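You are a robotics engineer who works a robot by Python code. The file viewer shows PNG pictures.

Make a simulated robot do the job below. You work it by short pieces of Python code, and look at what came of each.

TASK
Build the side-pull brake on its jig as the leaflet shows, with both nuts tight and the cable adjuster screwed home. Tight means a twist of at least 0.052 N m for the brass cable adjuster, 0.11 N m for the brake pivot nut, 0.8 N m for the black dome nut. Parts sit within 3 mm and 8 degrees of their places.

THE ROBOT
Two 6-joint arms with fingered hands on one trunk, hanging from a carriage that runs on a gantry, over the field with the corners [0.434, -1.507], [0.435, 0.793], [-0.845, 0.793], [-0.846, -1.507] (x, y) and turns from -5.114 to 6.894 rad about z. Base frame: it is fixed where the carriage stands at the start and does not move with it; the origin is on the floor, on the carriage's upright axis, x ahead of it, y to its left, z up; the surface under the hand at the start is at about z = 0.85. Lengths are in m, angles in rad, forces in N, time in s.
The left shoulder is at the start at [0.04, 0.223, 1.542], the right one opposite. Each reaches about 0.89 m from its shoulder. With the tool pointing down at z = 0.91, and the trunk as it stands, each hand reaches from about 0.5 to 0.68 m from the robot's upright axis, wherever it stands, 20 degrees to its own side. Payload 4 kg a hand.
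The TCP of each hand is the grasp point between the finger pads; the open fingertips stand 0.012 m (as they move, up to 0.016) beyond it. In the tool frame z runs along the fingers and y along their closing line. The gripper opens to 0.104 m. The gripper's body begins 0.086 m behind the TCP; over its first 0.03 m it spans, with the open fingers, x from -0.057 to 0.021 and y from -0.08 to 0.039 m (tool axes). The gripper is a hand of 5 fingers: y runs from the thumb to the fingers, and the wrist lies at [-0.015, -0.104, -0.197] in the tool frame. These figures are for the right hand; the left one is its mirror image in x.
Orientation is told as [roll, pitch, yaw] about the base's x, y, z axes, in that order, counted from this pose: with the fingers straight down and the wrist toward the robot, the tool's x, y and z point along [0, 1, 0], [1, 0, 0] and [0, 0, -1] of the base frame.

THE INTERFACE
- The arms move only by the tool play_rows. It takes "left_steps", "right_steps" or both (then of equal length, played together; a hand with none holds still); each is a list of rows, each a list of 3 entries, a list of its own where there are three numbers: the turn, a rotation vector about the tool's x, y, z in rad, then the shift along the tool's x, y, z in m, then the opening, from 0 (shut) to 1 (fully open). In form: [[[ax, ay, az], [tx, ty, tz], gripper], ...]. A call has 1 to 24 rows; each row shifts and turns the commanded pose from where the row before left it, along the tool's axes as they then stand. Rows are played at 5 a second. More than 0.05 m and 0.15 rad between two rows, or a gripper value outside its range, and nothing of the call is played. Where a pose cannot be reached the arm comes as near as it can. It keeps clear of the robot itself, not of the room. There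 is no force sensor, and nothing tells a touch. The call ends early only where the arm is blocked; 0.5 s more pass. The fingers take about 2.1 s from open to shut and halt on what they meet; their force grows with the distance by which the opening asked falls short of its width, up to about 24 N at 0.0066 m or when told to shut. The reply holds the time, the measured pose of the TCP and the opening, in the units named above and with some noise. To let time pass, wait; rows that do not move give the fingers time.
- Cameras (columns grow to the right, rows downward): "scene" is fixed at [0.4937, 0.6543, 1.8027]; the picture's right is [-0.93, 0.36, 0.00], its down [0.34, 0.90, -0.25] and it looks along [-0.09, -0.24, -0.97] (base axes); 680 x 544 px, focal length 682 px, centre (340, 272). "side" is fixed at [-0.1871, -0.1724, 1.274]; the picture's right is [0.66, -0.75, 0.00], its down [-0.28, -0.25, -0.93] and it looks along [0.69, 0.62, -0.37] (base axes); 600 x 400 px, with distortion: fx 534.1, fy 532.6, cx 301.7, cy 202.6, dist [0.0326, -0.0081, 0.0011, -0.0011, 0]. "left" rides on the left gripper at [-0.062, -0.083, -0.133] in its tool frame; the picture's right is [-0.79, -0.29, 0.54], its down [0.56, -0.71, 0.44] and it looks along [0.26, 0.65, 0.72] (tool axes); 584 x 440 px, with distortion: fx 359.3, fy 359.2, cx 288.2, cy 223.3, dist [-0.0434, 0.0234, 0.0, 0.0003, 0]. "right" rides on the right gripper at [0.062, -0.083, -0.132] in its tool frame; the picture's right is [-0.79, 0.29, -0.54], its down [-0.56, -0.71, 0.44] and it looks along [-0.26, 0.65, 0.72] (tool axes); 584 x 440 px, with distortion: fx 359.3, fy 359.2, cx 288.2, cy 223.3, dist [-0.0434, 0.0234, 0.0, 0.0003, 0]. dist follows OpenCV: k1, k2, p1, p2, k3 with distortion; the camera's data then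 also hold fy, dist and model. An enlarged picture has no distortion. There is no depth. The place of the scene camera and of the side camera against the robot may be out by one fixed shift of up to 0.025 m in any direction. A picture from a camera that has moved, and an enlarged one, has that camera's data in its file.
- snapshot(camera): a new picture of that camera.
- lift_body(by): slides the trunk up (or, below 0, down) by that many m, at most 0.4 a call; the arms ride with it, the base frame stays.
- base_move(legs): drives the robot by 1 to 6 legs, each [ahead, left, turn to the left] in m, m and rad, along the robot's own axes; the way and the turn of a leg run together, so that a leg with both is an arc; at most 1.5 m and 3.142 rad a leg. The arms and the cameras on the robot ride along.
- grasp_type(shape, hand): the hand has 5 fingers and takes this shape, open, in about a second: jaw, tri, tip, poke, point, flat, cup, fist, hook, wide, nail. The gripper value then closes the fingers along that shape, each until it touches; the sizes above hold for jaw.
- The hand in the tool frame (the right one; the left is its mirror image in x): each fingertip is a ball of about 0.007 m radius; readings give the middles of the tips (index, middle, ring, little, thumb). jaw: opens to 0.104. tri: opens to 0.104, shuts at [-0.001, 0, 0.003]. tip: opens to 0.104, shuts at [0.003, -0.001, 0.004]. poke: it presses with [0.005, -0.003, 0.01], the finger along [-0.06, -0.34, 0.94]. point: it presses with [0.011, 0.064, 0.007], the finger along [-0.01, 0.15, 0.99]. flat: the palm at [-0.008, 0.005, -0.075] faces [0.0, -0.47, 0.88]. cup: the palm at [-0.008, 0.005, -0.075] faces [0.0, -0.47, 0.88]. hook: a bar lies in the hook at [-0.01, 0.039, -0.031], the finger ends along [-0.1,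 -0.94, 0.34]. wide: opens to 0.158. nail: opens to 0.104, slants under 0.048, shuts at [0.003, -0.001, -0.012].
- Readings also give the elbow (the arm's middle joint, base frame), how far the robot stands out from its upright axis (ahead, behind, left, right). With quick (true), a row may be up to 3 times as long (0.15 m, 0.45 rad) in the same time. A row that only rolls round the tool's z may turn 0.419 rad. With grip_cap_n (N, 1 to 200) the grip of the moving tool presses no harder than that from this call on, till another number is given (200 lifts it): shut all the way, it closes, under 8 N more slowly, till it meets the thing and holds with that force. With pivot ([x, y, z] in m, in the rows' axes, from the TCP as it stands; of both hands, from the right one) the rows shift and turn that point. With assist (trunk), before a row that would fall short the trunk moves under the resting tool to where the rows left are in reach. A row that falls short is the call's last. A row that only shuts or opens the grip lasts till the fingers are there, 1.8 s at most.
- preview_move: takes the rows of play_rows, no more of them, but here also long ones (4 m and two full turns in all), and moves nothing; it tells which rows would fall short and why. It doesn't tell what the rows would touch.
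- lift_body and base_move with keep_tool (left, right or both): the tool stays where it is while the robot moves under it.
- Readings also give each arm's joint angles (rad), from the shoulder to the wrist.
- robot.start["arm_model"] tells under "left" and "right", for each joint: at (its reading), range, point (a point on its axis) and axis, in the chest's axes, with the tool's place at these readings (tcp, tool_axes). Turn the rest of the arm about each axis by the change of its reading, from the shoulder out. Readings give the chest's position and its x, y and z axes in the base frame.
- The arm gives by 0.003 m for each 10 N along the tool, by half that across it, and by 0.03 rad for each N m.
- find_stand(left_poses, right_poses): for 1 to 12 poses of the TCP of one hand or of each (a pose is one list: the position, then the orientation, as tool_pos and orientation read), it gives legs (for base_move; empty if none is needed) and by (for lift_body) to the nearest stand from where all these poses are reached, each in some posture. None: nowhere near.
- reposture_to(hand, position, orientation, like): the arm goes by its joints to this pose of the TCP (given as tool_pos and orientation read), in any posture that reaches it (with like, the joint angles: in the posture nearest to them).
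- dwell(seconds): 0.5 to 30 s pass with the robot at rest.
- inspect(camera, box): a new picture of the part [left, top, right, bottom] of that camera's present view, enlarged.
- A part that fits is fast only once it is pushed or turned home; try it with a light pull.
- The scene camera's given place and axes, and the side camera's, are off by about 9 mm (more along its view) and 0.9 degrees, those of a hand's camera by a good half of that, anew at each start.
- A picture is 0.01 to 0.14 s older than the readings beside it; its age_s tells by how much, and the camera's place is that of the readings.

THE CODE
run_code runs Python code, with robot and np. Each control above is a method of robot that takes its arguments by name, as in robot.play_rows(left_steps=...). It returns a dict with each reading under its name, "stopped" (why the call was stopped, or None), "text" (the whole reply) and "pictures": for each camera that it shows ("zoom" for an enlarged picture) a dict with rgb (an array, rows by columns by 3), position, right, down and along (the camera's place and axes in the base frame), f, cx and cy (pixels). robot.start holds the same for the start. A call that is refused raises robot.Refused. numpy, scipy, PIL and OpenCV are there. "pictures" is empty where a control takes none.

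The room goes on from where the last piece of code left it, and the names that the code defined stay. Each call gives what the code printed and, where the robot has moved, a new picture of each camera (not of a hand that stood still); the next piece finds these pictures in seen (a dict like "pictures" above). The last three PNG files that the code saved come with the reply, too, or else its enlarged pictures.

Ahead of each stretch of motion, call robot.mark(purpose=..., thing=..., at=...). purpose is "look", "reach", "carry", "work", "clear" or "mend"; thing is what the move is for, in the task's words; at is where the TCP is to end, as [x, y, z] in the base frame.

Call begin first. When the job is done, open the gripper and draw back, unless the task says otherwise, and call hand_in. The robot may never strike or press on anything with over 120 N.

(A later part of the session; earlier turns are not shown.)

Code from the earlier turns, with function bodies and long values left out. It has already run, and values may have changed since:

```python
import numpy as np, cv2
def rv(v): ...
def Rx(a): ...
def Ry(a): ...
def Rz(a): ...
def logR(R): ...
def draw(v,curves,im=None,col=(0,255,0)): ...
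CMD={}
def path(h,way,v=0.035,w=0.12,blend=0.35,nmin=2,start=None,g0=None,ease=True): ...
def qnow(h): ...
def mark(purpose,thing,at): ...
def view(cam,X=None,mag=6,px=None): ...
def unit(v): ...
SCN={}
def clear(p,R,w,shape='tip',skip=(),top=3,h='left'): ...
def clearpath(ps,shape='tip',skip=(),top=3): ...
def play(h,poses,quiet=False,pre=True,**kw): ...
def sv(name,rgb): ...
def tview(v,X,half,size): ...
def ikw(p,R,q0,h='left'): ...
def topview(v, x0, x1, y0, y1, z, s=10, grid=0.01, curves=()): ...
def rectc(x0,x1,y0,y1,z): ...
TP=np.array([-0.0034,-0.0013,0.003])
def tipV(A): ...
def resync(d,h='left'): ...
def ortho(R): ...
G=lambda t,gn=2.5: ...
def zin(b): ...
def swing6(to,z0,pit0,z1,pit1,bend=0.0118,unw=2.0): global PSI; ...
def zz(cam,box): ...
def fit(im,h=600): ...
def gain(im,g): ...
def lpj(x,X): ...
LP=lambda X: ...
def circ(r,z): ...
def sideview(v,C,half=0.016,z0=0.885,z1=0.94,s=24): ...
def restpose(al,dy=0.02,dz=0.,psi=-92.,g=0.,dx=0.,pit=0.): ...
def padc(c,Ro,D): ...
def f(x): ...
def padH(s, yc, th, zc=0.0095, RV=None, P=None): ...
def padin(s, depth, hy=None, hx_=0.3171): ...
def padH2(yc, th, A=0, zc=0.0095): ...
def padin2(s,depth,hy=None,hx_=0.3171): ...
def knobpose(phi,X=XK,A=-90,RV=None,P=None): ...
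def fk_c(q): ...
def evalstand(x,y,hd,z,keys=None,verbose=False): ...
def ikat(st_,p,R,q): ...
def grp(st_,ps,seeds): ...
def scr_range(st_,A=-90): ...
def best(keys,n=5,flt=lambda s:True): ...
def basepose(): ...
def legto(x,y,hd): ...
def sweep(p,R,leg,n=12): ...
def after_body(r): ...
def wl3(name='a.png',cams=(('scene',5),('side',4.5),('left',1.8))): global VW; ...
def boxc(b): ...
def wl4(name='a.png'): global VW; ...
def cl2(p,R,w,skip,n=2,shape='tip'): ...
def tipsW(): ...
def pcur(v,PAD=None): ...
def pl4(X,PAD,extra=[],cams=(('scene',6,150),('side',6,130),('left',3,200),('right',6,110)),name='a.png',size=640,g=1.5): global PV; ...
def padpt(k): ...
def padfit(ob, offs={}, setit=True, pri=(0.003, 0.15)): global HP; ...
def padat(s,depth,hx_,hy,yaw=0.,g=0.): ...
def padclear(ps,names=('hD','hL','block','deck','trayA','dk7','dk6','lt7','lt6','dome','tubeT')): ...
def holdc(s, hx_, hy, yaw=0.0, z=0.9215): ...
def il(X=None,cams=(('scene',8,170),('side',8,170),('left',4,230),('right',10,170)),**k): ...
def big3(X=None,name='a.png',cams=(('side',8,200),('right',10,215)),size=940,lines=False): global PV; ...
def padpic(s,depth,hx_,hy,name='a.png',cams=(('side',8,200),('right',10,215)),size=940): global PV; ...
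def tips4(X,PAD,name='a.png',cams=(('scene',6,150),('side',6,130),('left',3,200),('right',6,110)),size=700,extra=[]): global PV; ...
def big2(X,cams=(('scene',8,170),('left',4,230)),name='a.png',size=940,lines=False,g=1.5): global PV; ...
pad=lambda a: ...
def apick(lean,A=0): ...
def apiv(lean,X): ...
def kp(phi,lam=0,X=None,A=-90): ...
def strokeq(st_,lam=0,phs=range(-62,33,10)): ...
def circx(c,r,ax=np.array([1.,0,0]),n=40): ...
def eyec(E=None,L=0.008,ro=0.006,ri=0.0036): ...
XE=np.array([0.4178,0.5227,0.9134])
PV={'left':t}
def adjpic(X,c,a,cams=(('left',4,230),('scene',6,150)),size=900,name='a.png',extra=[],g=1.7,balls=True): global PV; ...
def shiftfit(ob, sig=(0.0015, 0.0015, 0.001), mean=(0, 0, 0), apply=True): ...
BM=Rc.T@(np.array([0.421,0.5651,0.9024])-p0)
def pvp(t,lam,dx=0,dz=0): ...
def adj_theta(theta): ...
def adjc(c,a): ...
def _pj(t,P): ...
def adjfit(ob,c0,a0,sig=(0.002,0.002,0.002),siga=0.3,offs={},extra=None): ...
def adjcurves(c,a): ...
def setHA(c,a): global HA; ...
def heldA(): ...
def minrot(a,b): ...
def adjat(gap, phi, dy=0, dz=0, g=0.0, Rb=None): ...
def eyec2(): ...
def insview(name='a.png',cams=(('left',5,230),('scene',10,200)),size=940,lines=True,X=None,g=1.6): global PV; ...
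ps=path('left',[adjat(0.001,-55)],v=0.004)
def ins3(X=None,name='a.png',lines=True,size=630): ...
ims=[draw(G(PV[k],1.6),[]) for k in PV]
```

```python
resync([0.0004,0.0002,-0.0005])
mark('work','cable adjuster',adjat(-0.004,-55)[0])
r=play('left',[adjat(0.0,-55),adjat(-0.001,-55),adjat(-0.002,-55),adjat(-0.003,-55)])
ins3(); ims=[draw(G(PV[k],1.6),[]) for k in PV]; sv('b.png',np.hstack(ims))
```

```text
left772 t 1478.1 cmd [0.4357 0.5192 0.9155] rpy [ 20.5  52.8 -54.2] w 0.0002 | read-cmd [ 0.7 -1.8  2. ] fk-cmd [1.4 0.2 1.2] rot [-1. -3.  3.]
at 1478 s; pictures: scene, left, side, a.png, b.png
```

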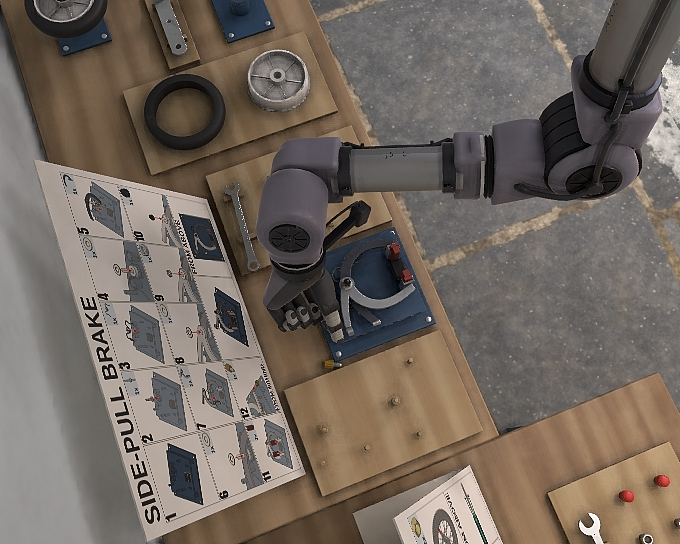

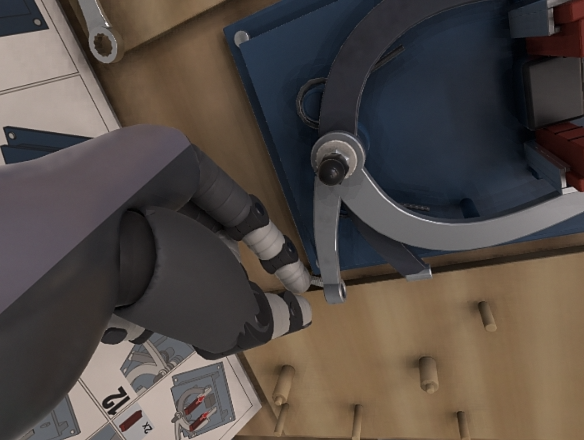

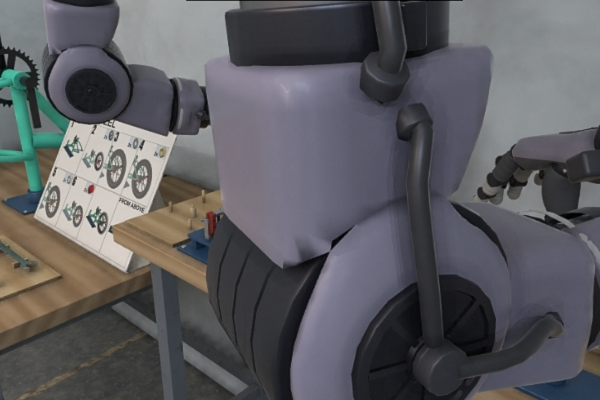

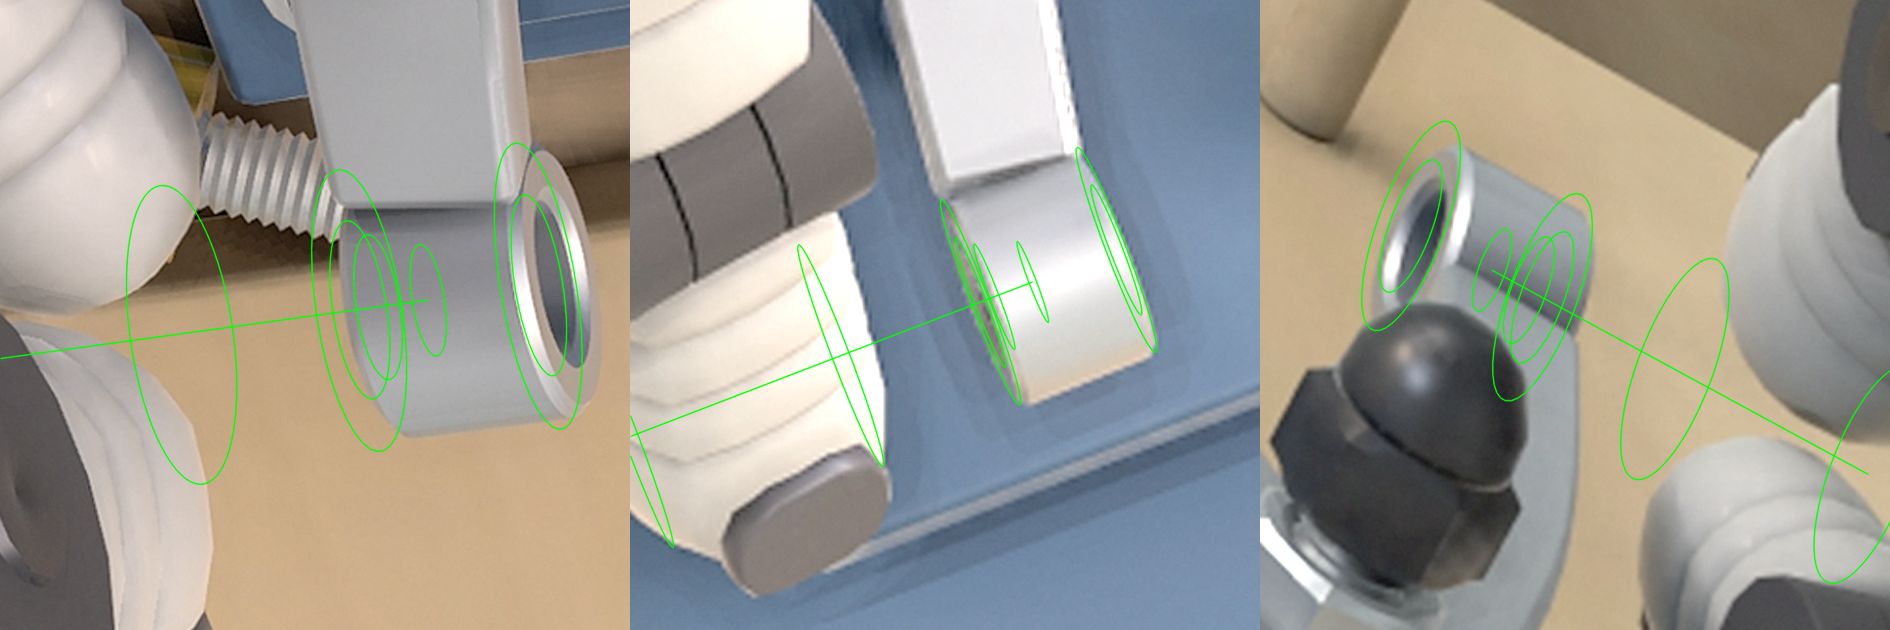

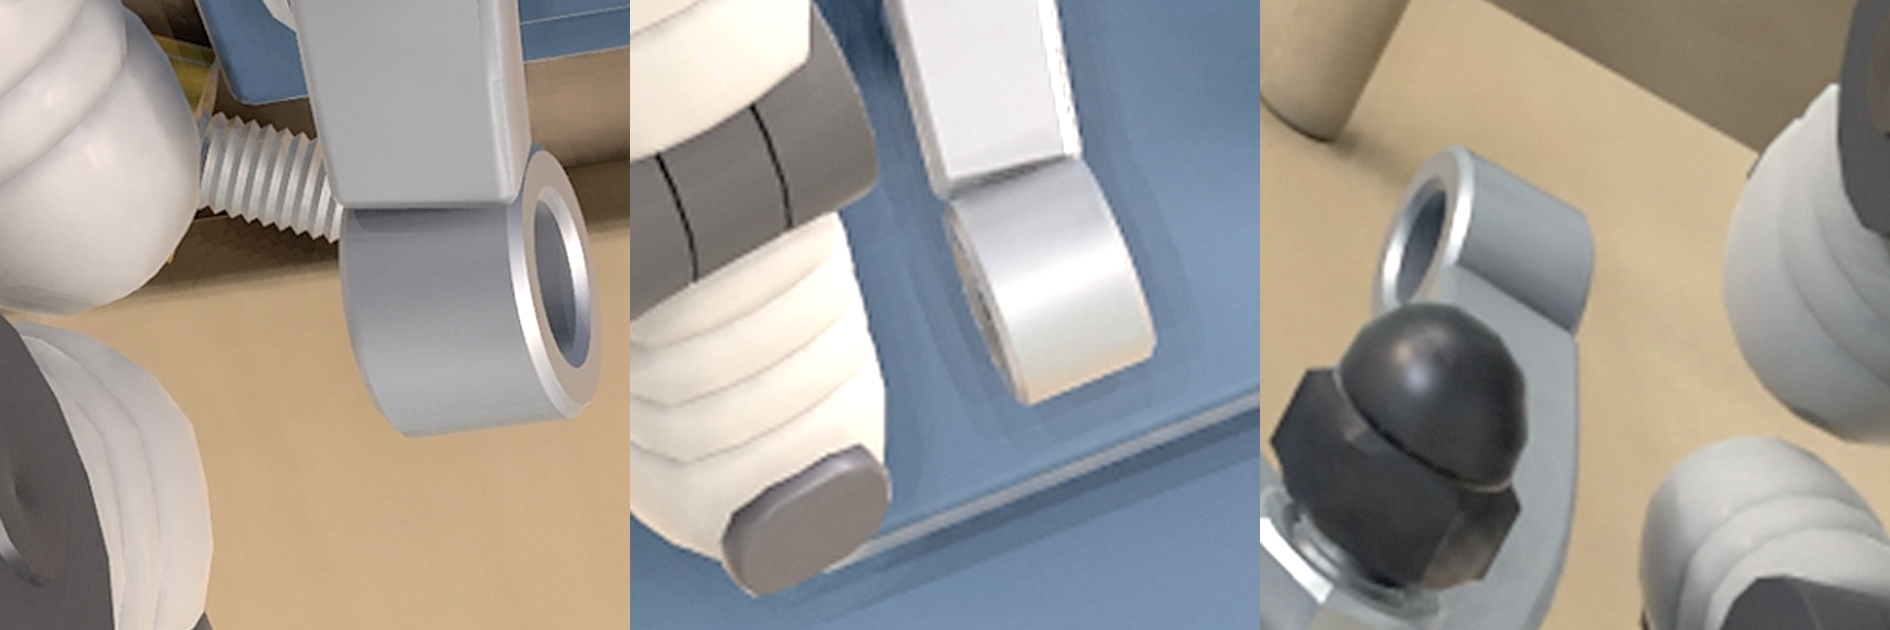

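```python
X=np.array([0.442,0.553,0.857]); v=view('scene',X,8)
im=topview(v,0.405,0.485,0.52,0.59,0.8575,12); sv('a.png',im)
t=tview(view('left',X,4),X,230,800); sv('b.png',draw(G(t,2.0),[]))
```

```text
at 1478 s; pictures: a.png, b.png
```

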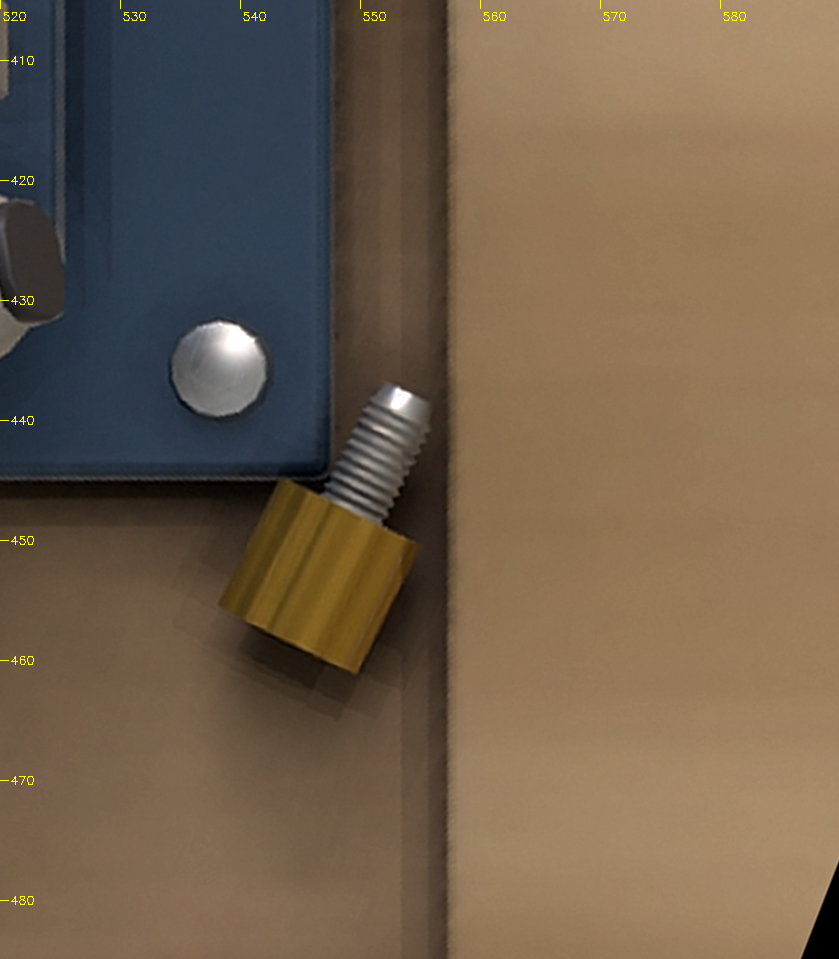

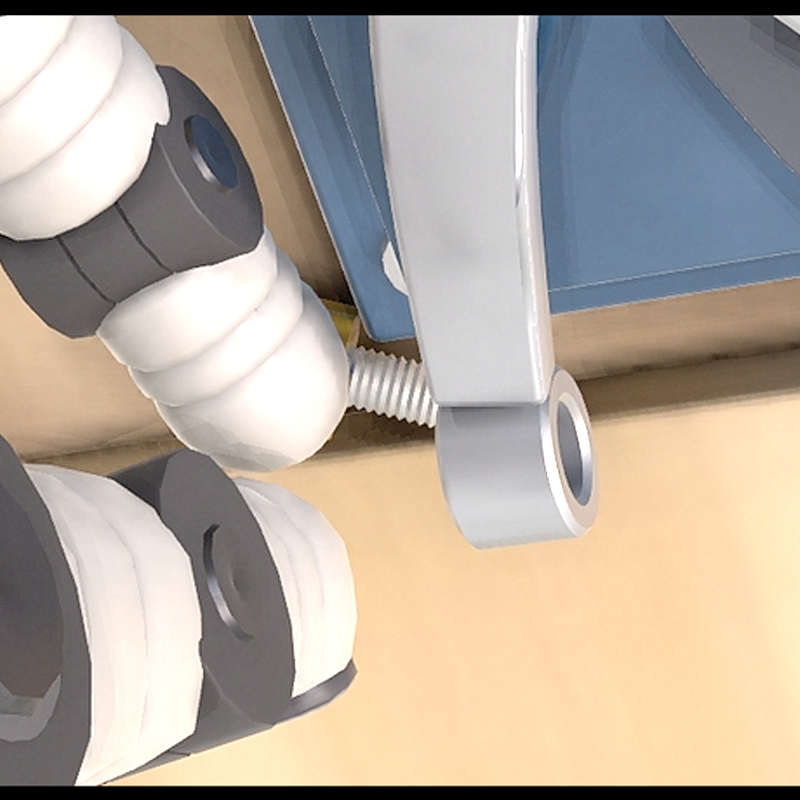

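```python
cF=np.array([0.453,0.5465,0.8573]); aF=unit(np.array([-0.894,0.447,0]))
SCN['trayB']=(SCN['trayB'][0],)+tuple(SCN['trayB'][1:]); print(SCN['trayB'],SCN['table'],SCN['base'])
def dpose(X,yaw,P=TP,lam=8,roll=0,A=-90,g=0.):
    R=Rz(np.radians(yaw))@Rx(np.radians(-roll))@Ry(np.radians(lam))@tipV(A); return np.asarray(X)-R@P,R,g
p0,Rc=CMD['left']
top=dpose(cF+[0,0,0.0111+0.006],-24)
w1=(p0+[0.012,0.002,0.002],Rc,0); mid=ortho(Rc@rv(0.55*logR(Rc.T@top[1])))
way=[w1,(np.array([0.457,0.54,0.905]),mid,0),top]
ps=path('left',way,v=0.012,w=0.11); print(len(ps),clearpath(ps,'tip',top=5))
q=qnow('left')
for p,R,g in ps: q=ikw(p,R,q); print(None if q is None else q.round(2))
cG=np.array([0.471,0.526,0.8573])
for yaw in (-24,-10,0):
    p,R,g=dpose(cG,yaw,P=BM,roll=3.5,A=-86); print(yaw,[c for c in clear(p,R,0.016,'tip',top=8) if c[2]!='table'][:4],ikw(p,R,q))
```

```text
('box', [0.29, 0.557, 0.85], [0.525, 0.708, 0.859]) ('box', [0.272, -1.0, 0.82], [0.72, 0.722, 0.851]) ('box', [0.2897, 0.394, 0.85], [0.4445, 0.548, 0.8565])
13 [(7.3, 'thumb', 'trayB', 12), (8.3, 'index', 'lev', 0), (8.7, 'index', 'eye', 0), (9.0, 'thumb', 'eye', 0), (10.0, 'index', 'base', 12)]
[-0.16  0.25  1.58 -0.12 -1.49 -0.77]
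[-0.14  0.26  1.57 -0.1  -1.49 -0.78]
[-0.16  0.32  1.61  0.05 -1.47 -0.82]
[-0.19  0.39  1.64  0.21 -1.45 -0.86]
[-0.21  0.47  1.65  0.38 -1.41 -0.9 ]
[-0.23  0.54  1.65  0.55 -1.37 -0.96]
[-0.23  0.61  1.62  0.72 -1.33 -1.03]
[-0.23  0.66  1.58  0.88 -1.29 -1.13]
[-0.21  0.7   1.51  1.04 -1.28 -1.26]
[-0.17  0.72  1.41  1.17 -1.29 -1.4 ]
[-0.11  0.72  1.29  1.29 -1.33 -1.56]
[-0.06  0.71  1.18  1.35 -1.38 -1.68]
[-0.02  0.71  1.11  1.38 -1.41 -1.74]
-24 [(5.6, 'thumb', 'trayB'), (13.7, 'index', 'base'), (21.6, 'thumb', 'base'), (23.9, 'little', 'leaflet')] [ 0.1283  0.6406  0.8981  1.3462 -1.4214 -1.7958]
-10 [(5.0, 'thumb', 'trayB'), (17.5, 'index', 'base'), (17.8, 'thumb', 'base'), (19.8, 'little', 'leaflet')] [-0.0012  0.6861  1.0275  1.4765 -1.2455 -1.5825]
0 [(5.3, 'thumb', 'trayB'), (15.1, 'thumb', 'base'), (18.8, 'little', 'leaflet'), (20.4, 'index', 'base')] [-0.0934  0.7124  1.118   1.5398 -1.101  -1.4293]
at 1478 s; pictures: none, as the robot has not moved
```

```python
mark('mend','cable adjuster',top[0])
r=play('left',ps)
EX=[rectc(0.29,0.525,0.5572,0.708,0.8585),rectc(0.2897,0.445,0.394,0.5477,0.8565)]
adjpic(cF+[-0.003,0,0.006],cF,aF,cams=(('left',4,230),),g=2.0,extra=EX)
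print(tipsW()[[0,4]])
```

```text
left773 t 1481.1 cmd [0.4566 0.5446 0.8769] rpy [ -7.7   2.2 -97.3] w 0.0002 | read-cmd [ 0.5 -1.1  0.4] fk-cmd [ 1.5 -0.8  0.5] rot [-2.  1.  1.] 
[[0.4496 0.5422 0.8736]
 [0.4581 0.549  0.8738]]
at 1481 s; pictures: scene, left, side, a.png
```

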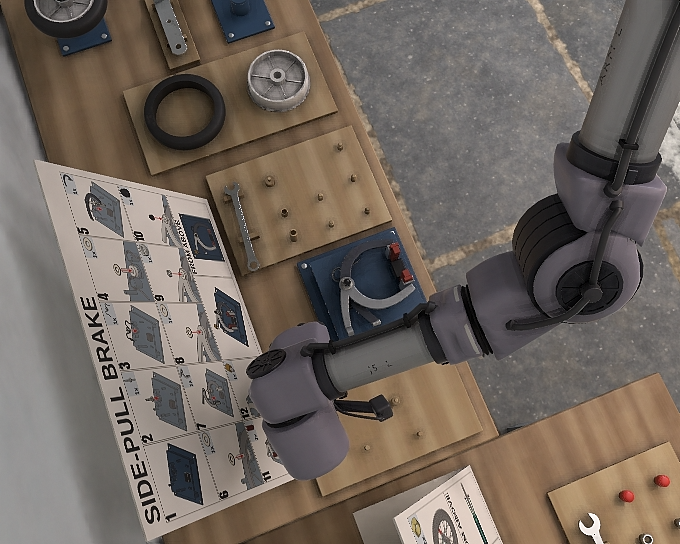

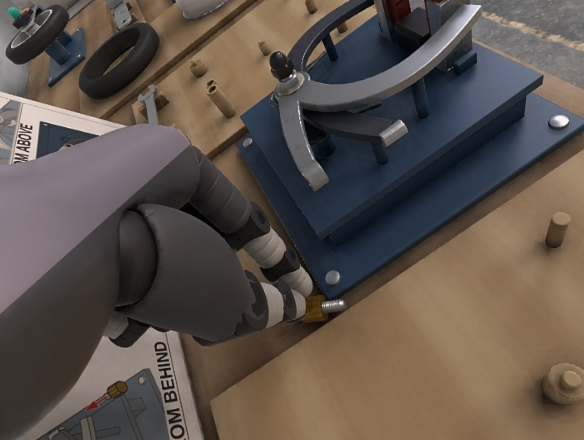

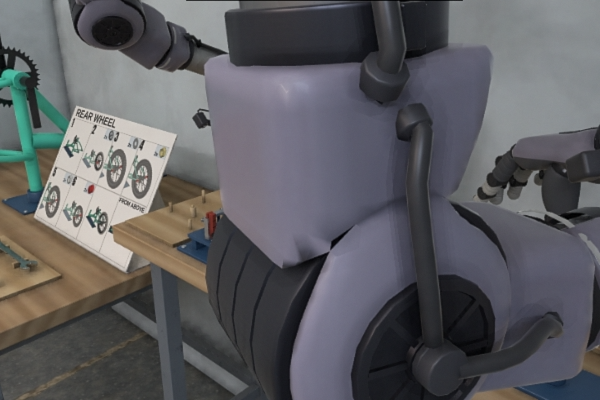

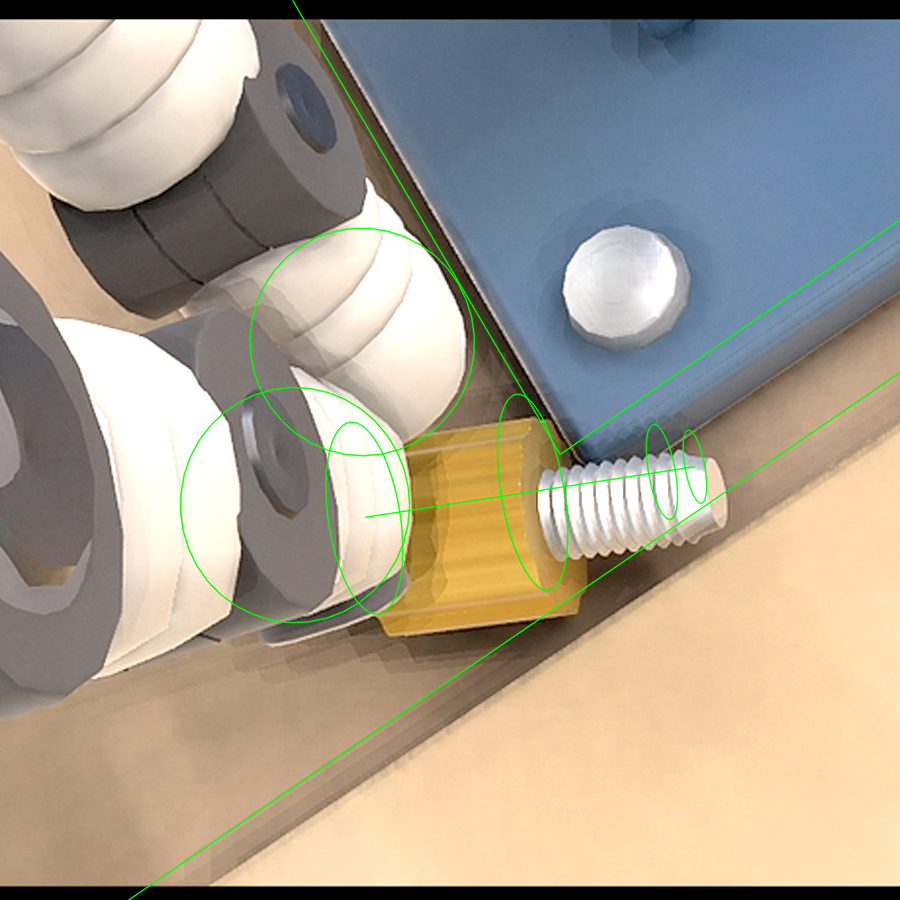

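```python
t=PV['left']
d=shiftfit([(t,np.array([0.445,0.5477,0.8565]),583,462),(t,cF+aF*0.017,717,495)],sig=(0.0015,0.0015,0.0005),mean=(0.001,-0.001,0.0))
tw=tipsW(); p0,Rc=CMD['left']; CM=Rc.T@((tw[0]+tw[4])/2-p0); print(CM)
def dp(X): return (np.asarray(X)-Rc@CM,Rc,0)
zc=0.8673
ps=path('left',[dp([cF[0],cF[1],0.872]),dp([cF[0],cF[1],zc])],v=0.003)
r=play('left',ps)
adjpic(cF+[-0.003,0,0.006],cF,aF,cams=(('left',4,230),),g=2.0,extra=EX)
print(tipsW()[[0,4]])
```

```text
hand offset [ 0.66 -1.92  0.02] res [-0.08  0.64  0.08 -0.66]
[-0.0023 -0.0005  0.0036]
left774 t 1482.2 cmd [0.4557 0.5455 0.8705] rpy [ -7.8   2.3 -97.3] w 0.0002 | read-cmd [0.3 1.8 1.3] fk-cmd [0.9 2.8 1.2] rot [0. 2. 1.] 
[[0.4488 0.5431 0.8672]
 [0.4572 0.5499 0.8674]]
at 1482 s; pictures: scene, left, side, a.png
```

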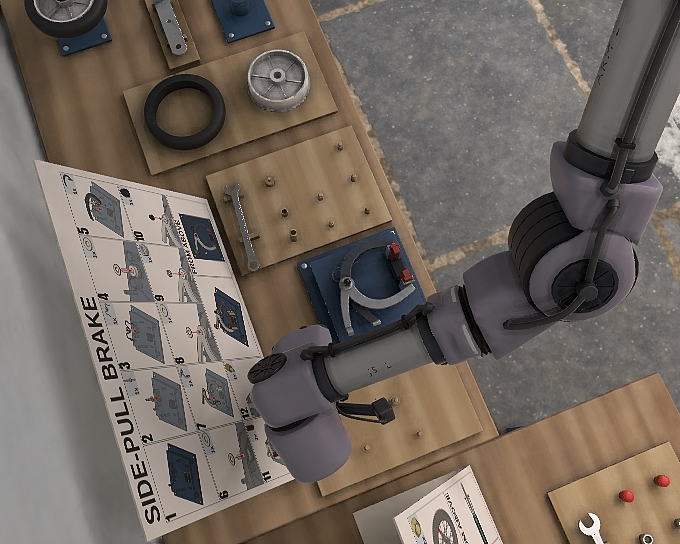

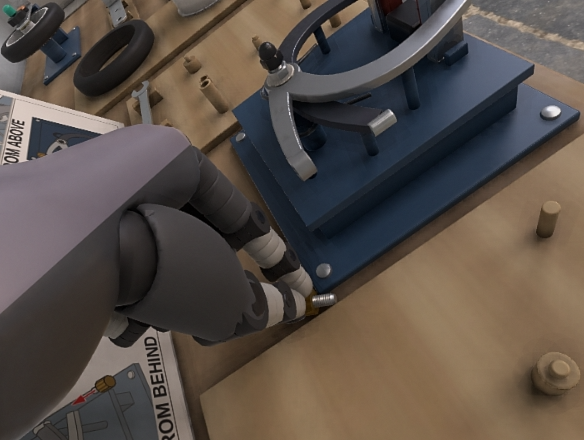

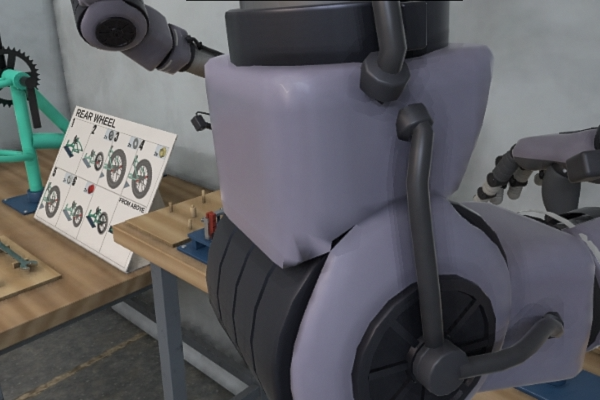

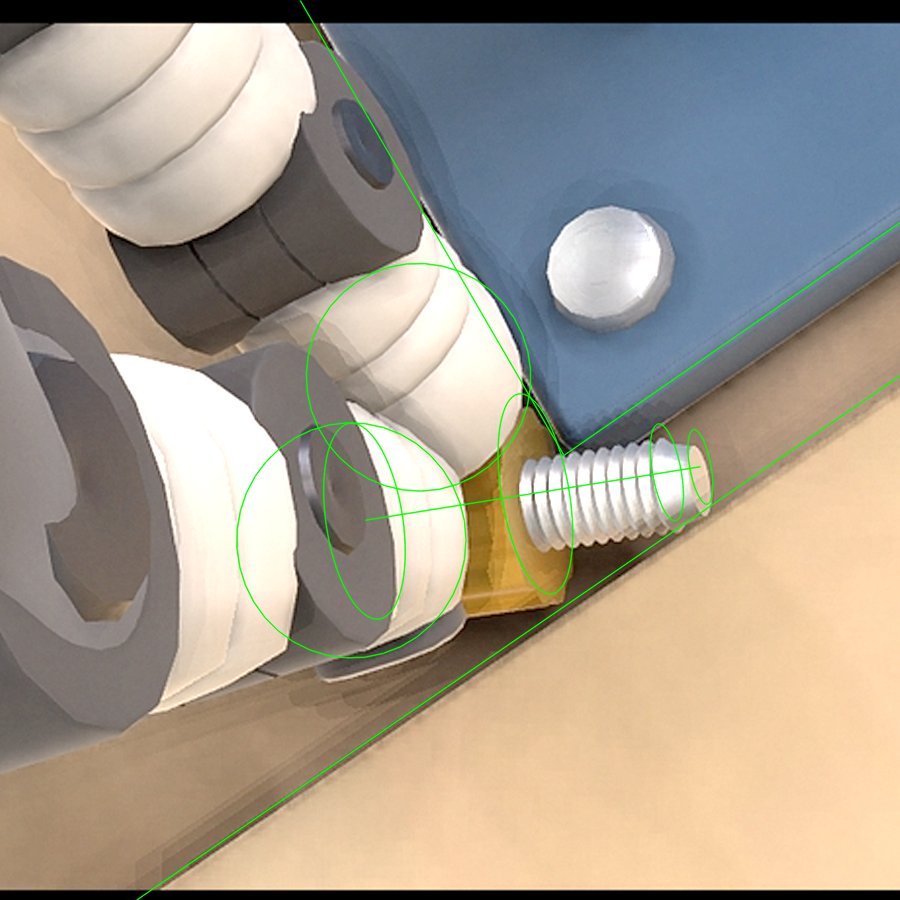

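```python
zc=0.8665
ps=path('left',[dp([cF[0]+0.0005,cF[1],zc]),dp([cF[0]+0.012,cF[1]-0.005,zc]),dp([cG[0],cG[1],zc])],v=0.005)
mark('mend','cable adjuster',ps[-1][0])
r=play('left',ps)
adjpic(cG+[-0.003,0,0.006],cG,aF,cams=(('left',3,230),),g=2.0,extra=EX)
```

```text
left775 t 1484.4 cmd [0.4737 0.525  0.8697] rpy [ -7.8   2.3 -97.3] w 0.0002 | read-cmd [-0.9  1.8  0.7] fk-cmd [1.2 2.1 1.2] rot [0. 2. 1.]
at 1484 s; pictures: scene, left, side, a.png
```

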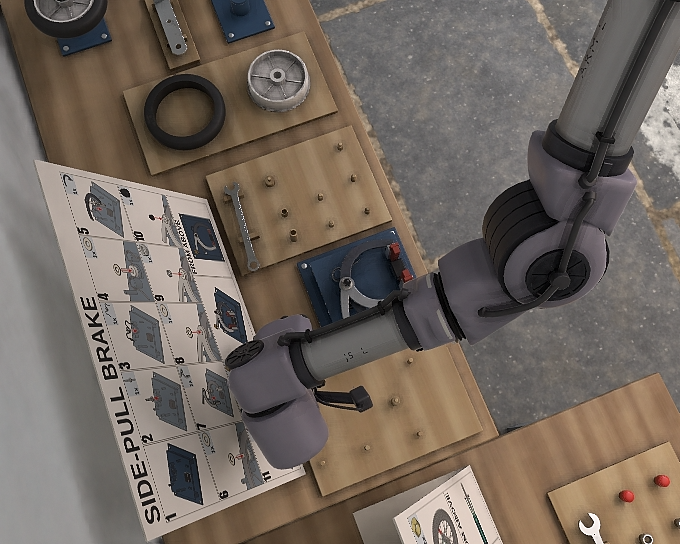

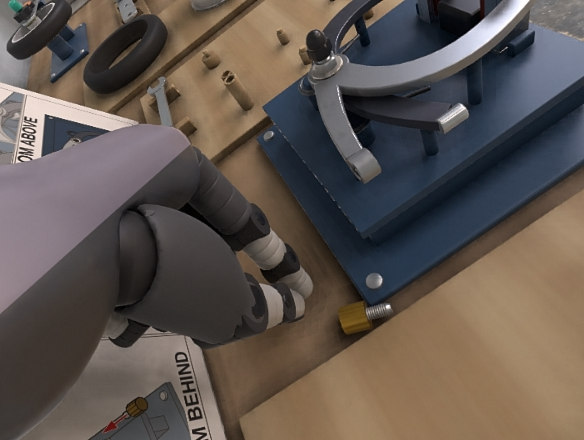

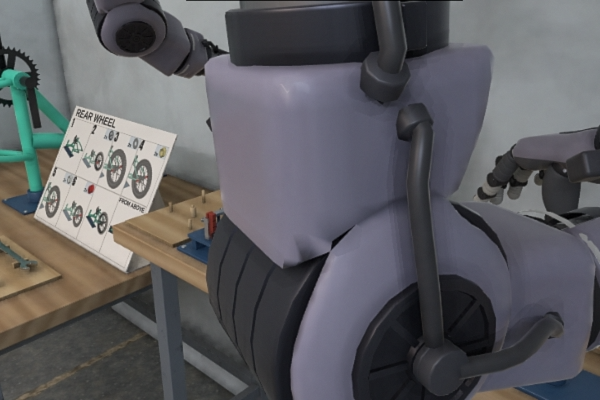

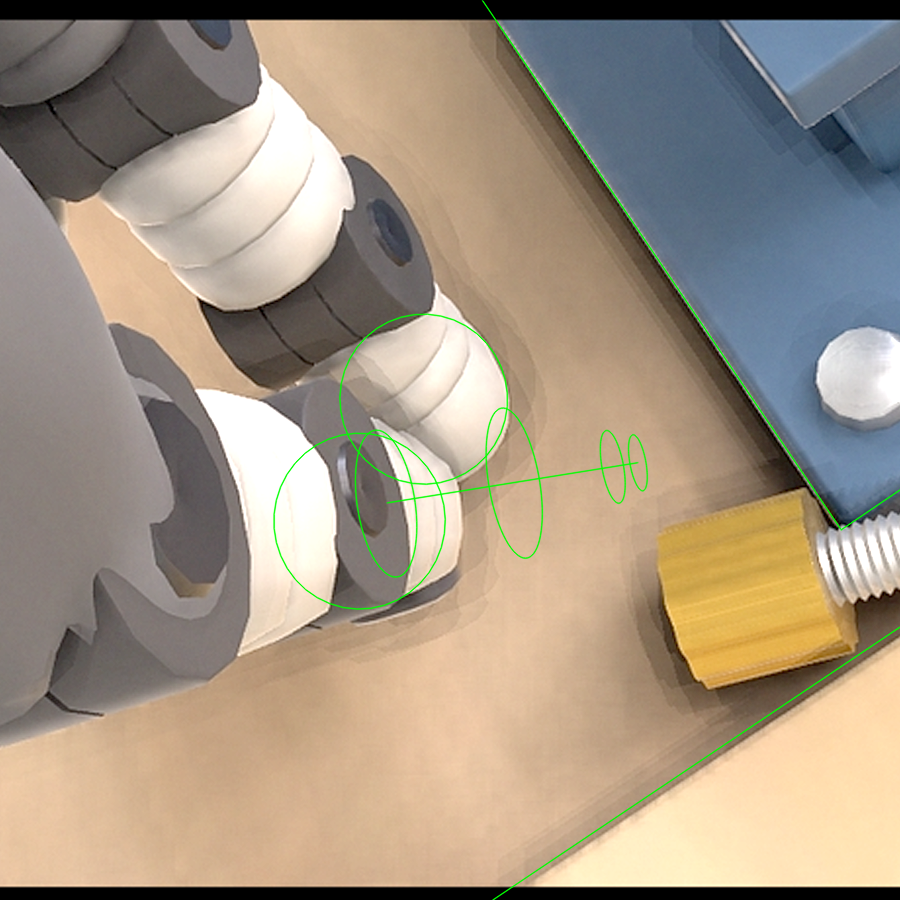

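```python
adjpic(np.array([0.462,0.535,0.866]),cF,aF,cams=(('right',10,215),),g=1.8,extra=EX+[rectc(0.3007,0.4287,0.4065,0.529,0.884)],size=1100)
print(tipsW()[[0,4]])
```

```text
[[0.4672 0.5223 0.8665]
 [0.4766 0.5288 0.8674]]
at 1484 s; pictures: a.png
```

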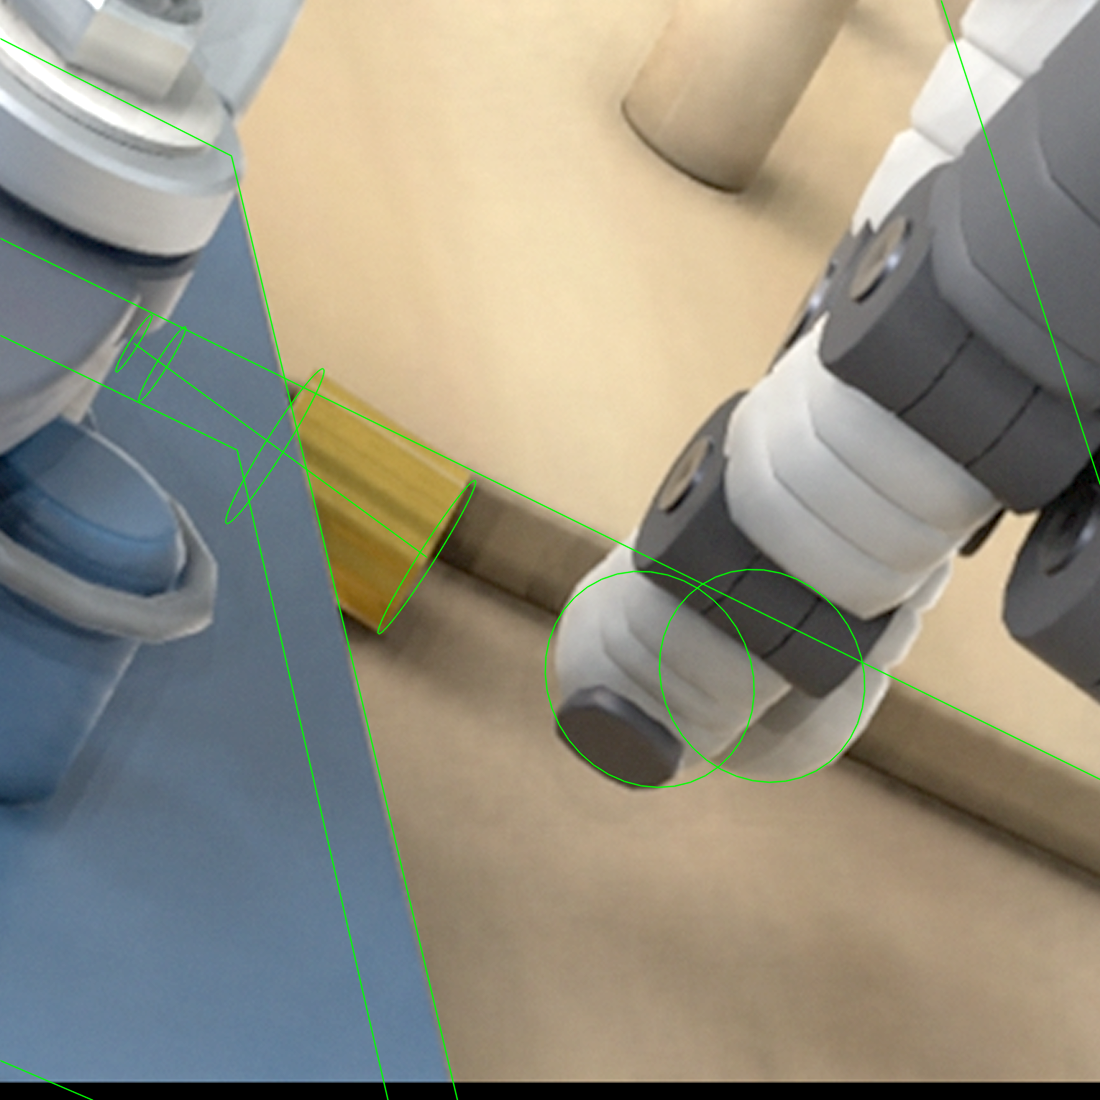

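```python
p0,Rc=CMD['left']; tw=tipsW(); dl=tw[4]-tw[0]; print('line az',np.degrees(np.arctan2(dl[1],dl[0])),'wanted',np.degrees(np.arctan2(0.894,0.447)))
for lam in (4,8,12):
    Rf=Rz(np.radians(1))@Ry(np.radians(lam))@tipV(-90)
    def fp(X): return (np.asarray(X)-Rf@CM,Rf,0)
    X0=cF+aF*0.0138; X0[2]=0.8655; X1=X0-aF*0.035; X1[2]=0.8645
    print(lam,clear(*fp(X0)[:2],0.0,'tip',top=5),clear(*fp(X1)[:2],0.0,'tip',top=3))
Rf=Rz(np.radians(1))@Ry(np.radians(8))@tipV(-90)
way=[(p0+[-0.004,0.003,0.008],Rc,0),fp(X0+[0.006,-0.002,0.012]),fp(X0+[0,0,0.006])]
ps=path('left',way,v=0.01,w=0.1); print(len(ps),clearpath(ps,'tip',top=3))
SCN['adj']=('cap',cF-aF*0.001,cF+aF*0.001,0.0085); print(clearpath(ps,'tip',top=3)); SCN.pop('adj');
```

```text
line az 34.49341636779081 wanted 63.43494882292201
4 [(-1.5, 'thumb', 'trayB'), (1.2, 'index', 'base'), (5.3, 'index', 'deck'), (6.5, 'thumb', 'table'), (6.7, 'index', 'table')] [(5.0, 'thumb', 'trayB'), (5.5, 'thumb', 'table'), (5.7, 'index', 'table')]
8 [(-1.5, 'thumb', 'trayB'), (1.4, 'index', 'base'), (6.2, 'index', 'deck'), (6.5, 'thumb', 'table'), (6.9, 'index', 'table')] [(5.0, 'thumb', 'trayB'), (5.5, 'thumb', 'table'), (5.9, 'index', 'table')]
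12 [(-1.5, 'thumb', 'trayB'), (1.5, 'index', 'base'), (6.5, 'thumb', 'table'), (7.0, 'index', 'table'), (7.0, 'index', 'trayB')] [(5.0, 'thumb', 'trayB'), (5.5, 'thumb', 'table'), (6.0, 'index', 'table')]
9 [(4.5, 'thumb', 'trayB', 8), (6.3, 'index', 'deck', 8), (7.4, 'index', 'base', 8)]
[(3.0, 'thumb', 'adj', 4), (3.8, 'index', 'adj', 8), (4.5, 'thumb', 'trayB', 8)]
at 1484 s; pictures: none, as the robot has not moved
```

```python
Rf=Rz(np.radians(3))@Ry(np.radians(8))@tipV(-90)
X0=cF+aF*0.0138; X0[2]=0.8657
way=[(p0+[-0.003,0.002,0.010],Rc,0),fp(X0+[0.007,-0.003,0.014]),fp(X0+[0,0,0.005])]
ps=path('left',way,v=0.01,w=0.1)
mark('mend','cable adjuster',fp(X0)[0])
r=play('left',ps)
adjpic(cF+aF*0.008+[0,0,0.004],cF,aF,cams=(('left',4,230),),g=2.0,extra=EX)
print(tipsW()[[0,4]])
```

```text
left776 t 1486.5 cmd [0.4435 0.553  0.8739] rpy [ -7.3   2.5 -70.4] w 0.0002 | read-cmd [-1.   1.2  0.9] fk-cmd [-0.4  1.9  1. ] rot [ 5. -4. -1.] 
[[0.439  0.5477 0.8707]
 [0.4444 0.5577 0.8716]]
at 1487 s; pictures: scene, left, side, a.png
```

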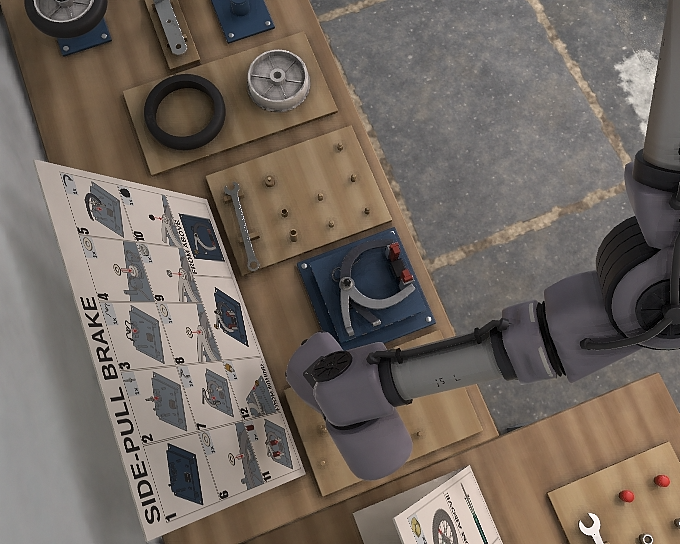

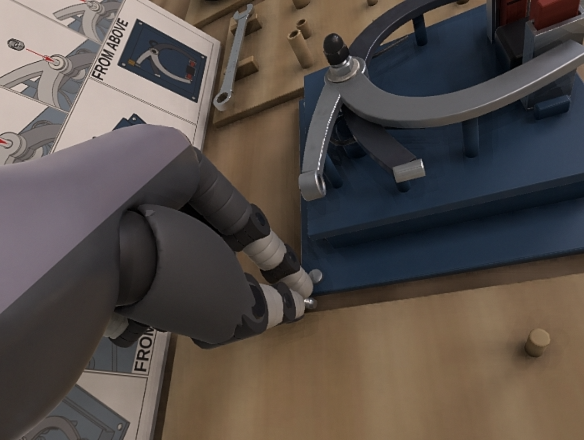

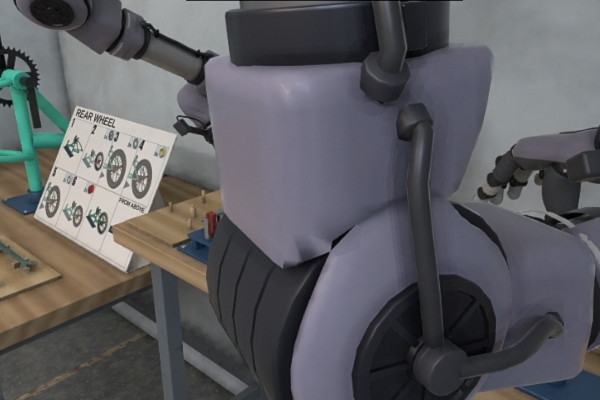

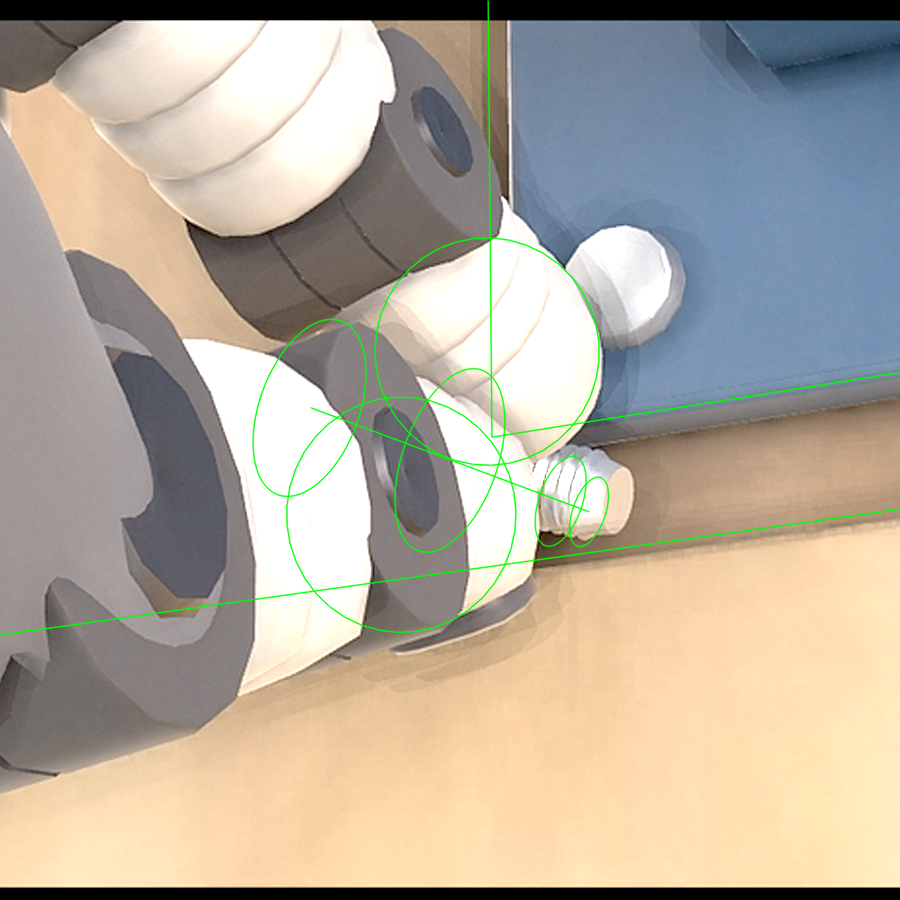

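```python
resync([0.0012,-0.0003,0.0003])
X0=cF+aF*0.0138+[0,-0.0006,0]; X0[2]=0.8655; Xm=X0-aF*0.016; Xm[2]=0.8648
ps=path('left',[fp(X0+[0,0,0.002]),fp(X0),fp(Xm)],v=0.005)
mark('mend','cable adjuster',fp(X0-aF*0.035)[0])
r=play('left',ps)
c2=cF-aF*0.0145
adjpic(c2+aF*0.004+[0,0,0.004],c2,aF,cams=(('left',4,230),('right',10,215)),g=2.0,extra=EX)
```

```text
left777 t 1488.4 cmd [0.4578 0.5453 0.868 ] rpy [ -7.3   2.5 -70.4] w 0.0002 | read-cmd [-1.8  2.8  0.4] fk-cmd [0.1 2.2 0.5] rot [ 5. -4. -1.]
at 1488 s; pictures: scene, left, side, a.png
```

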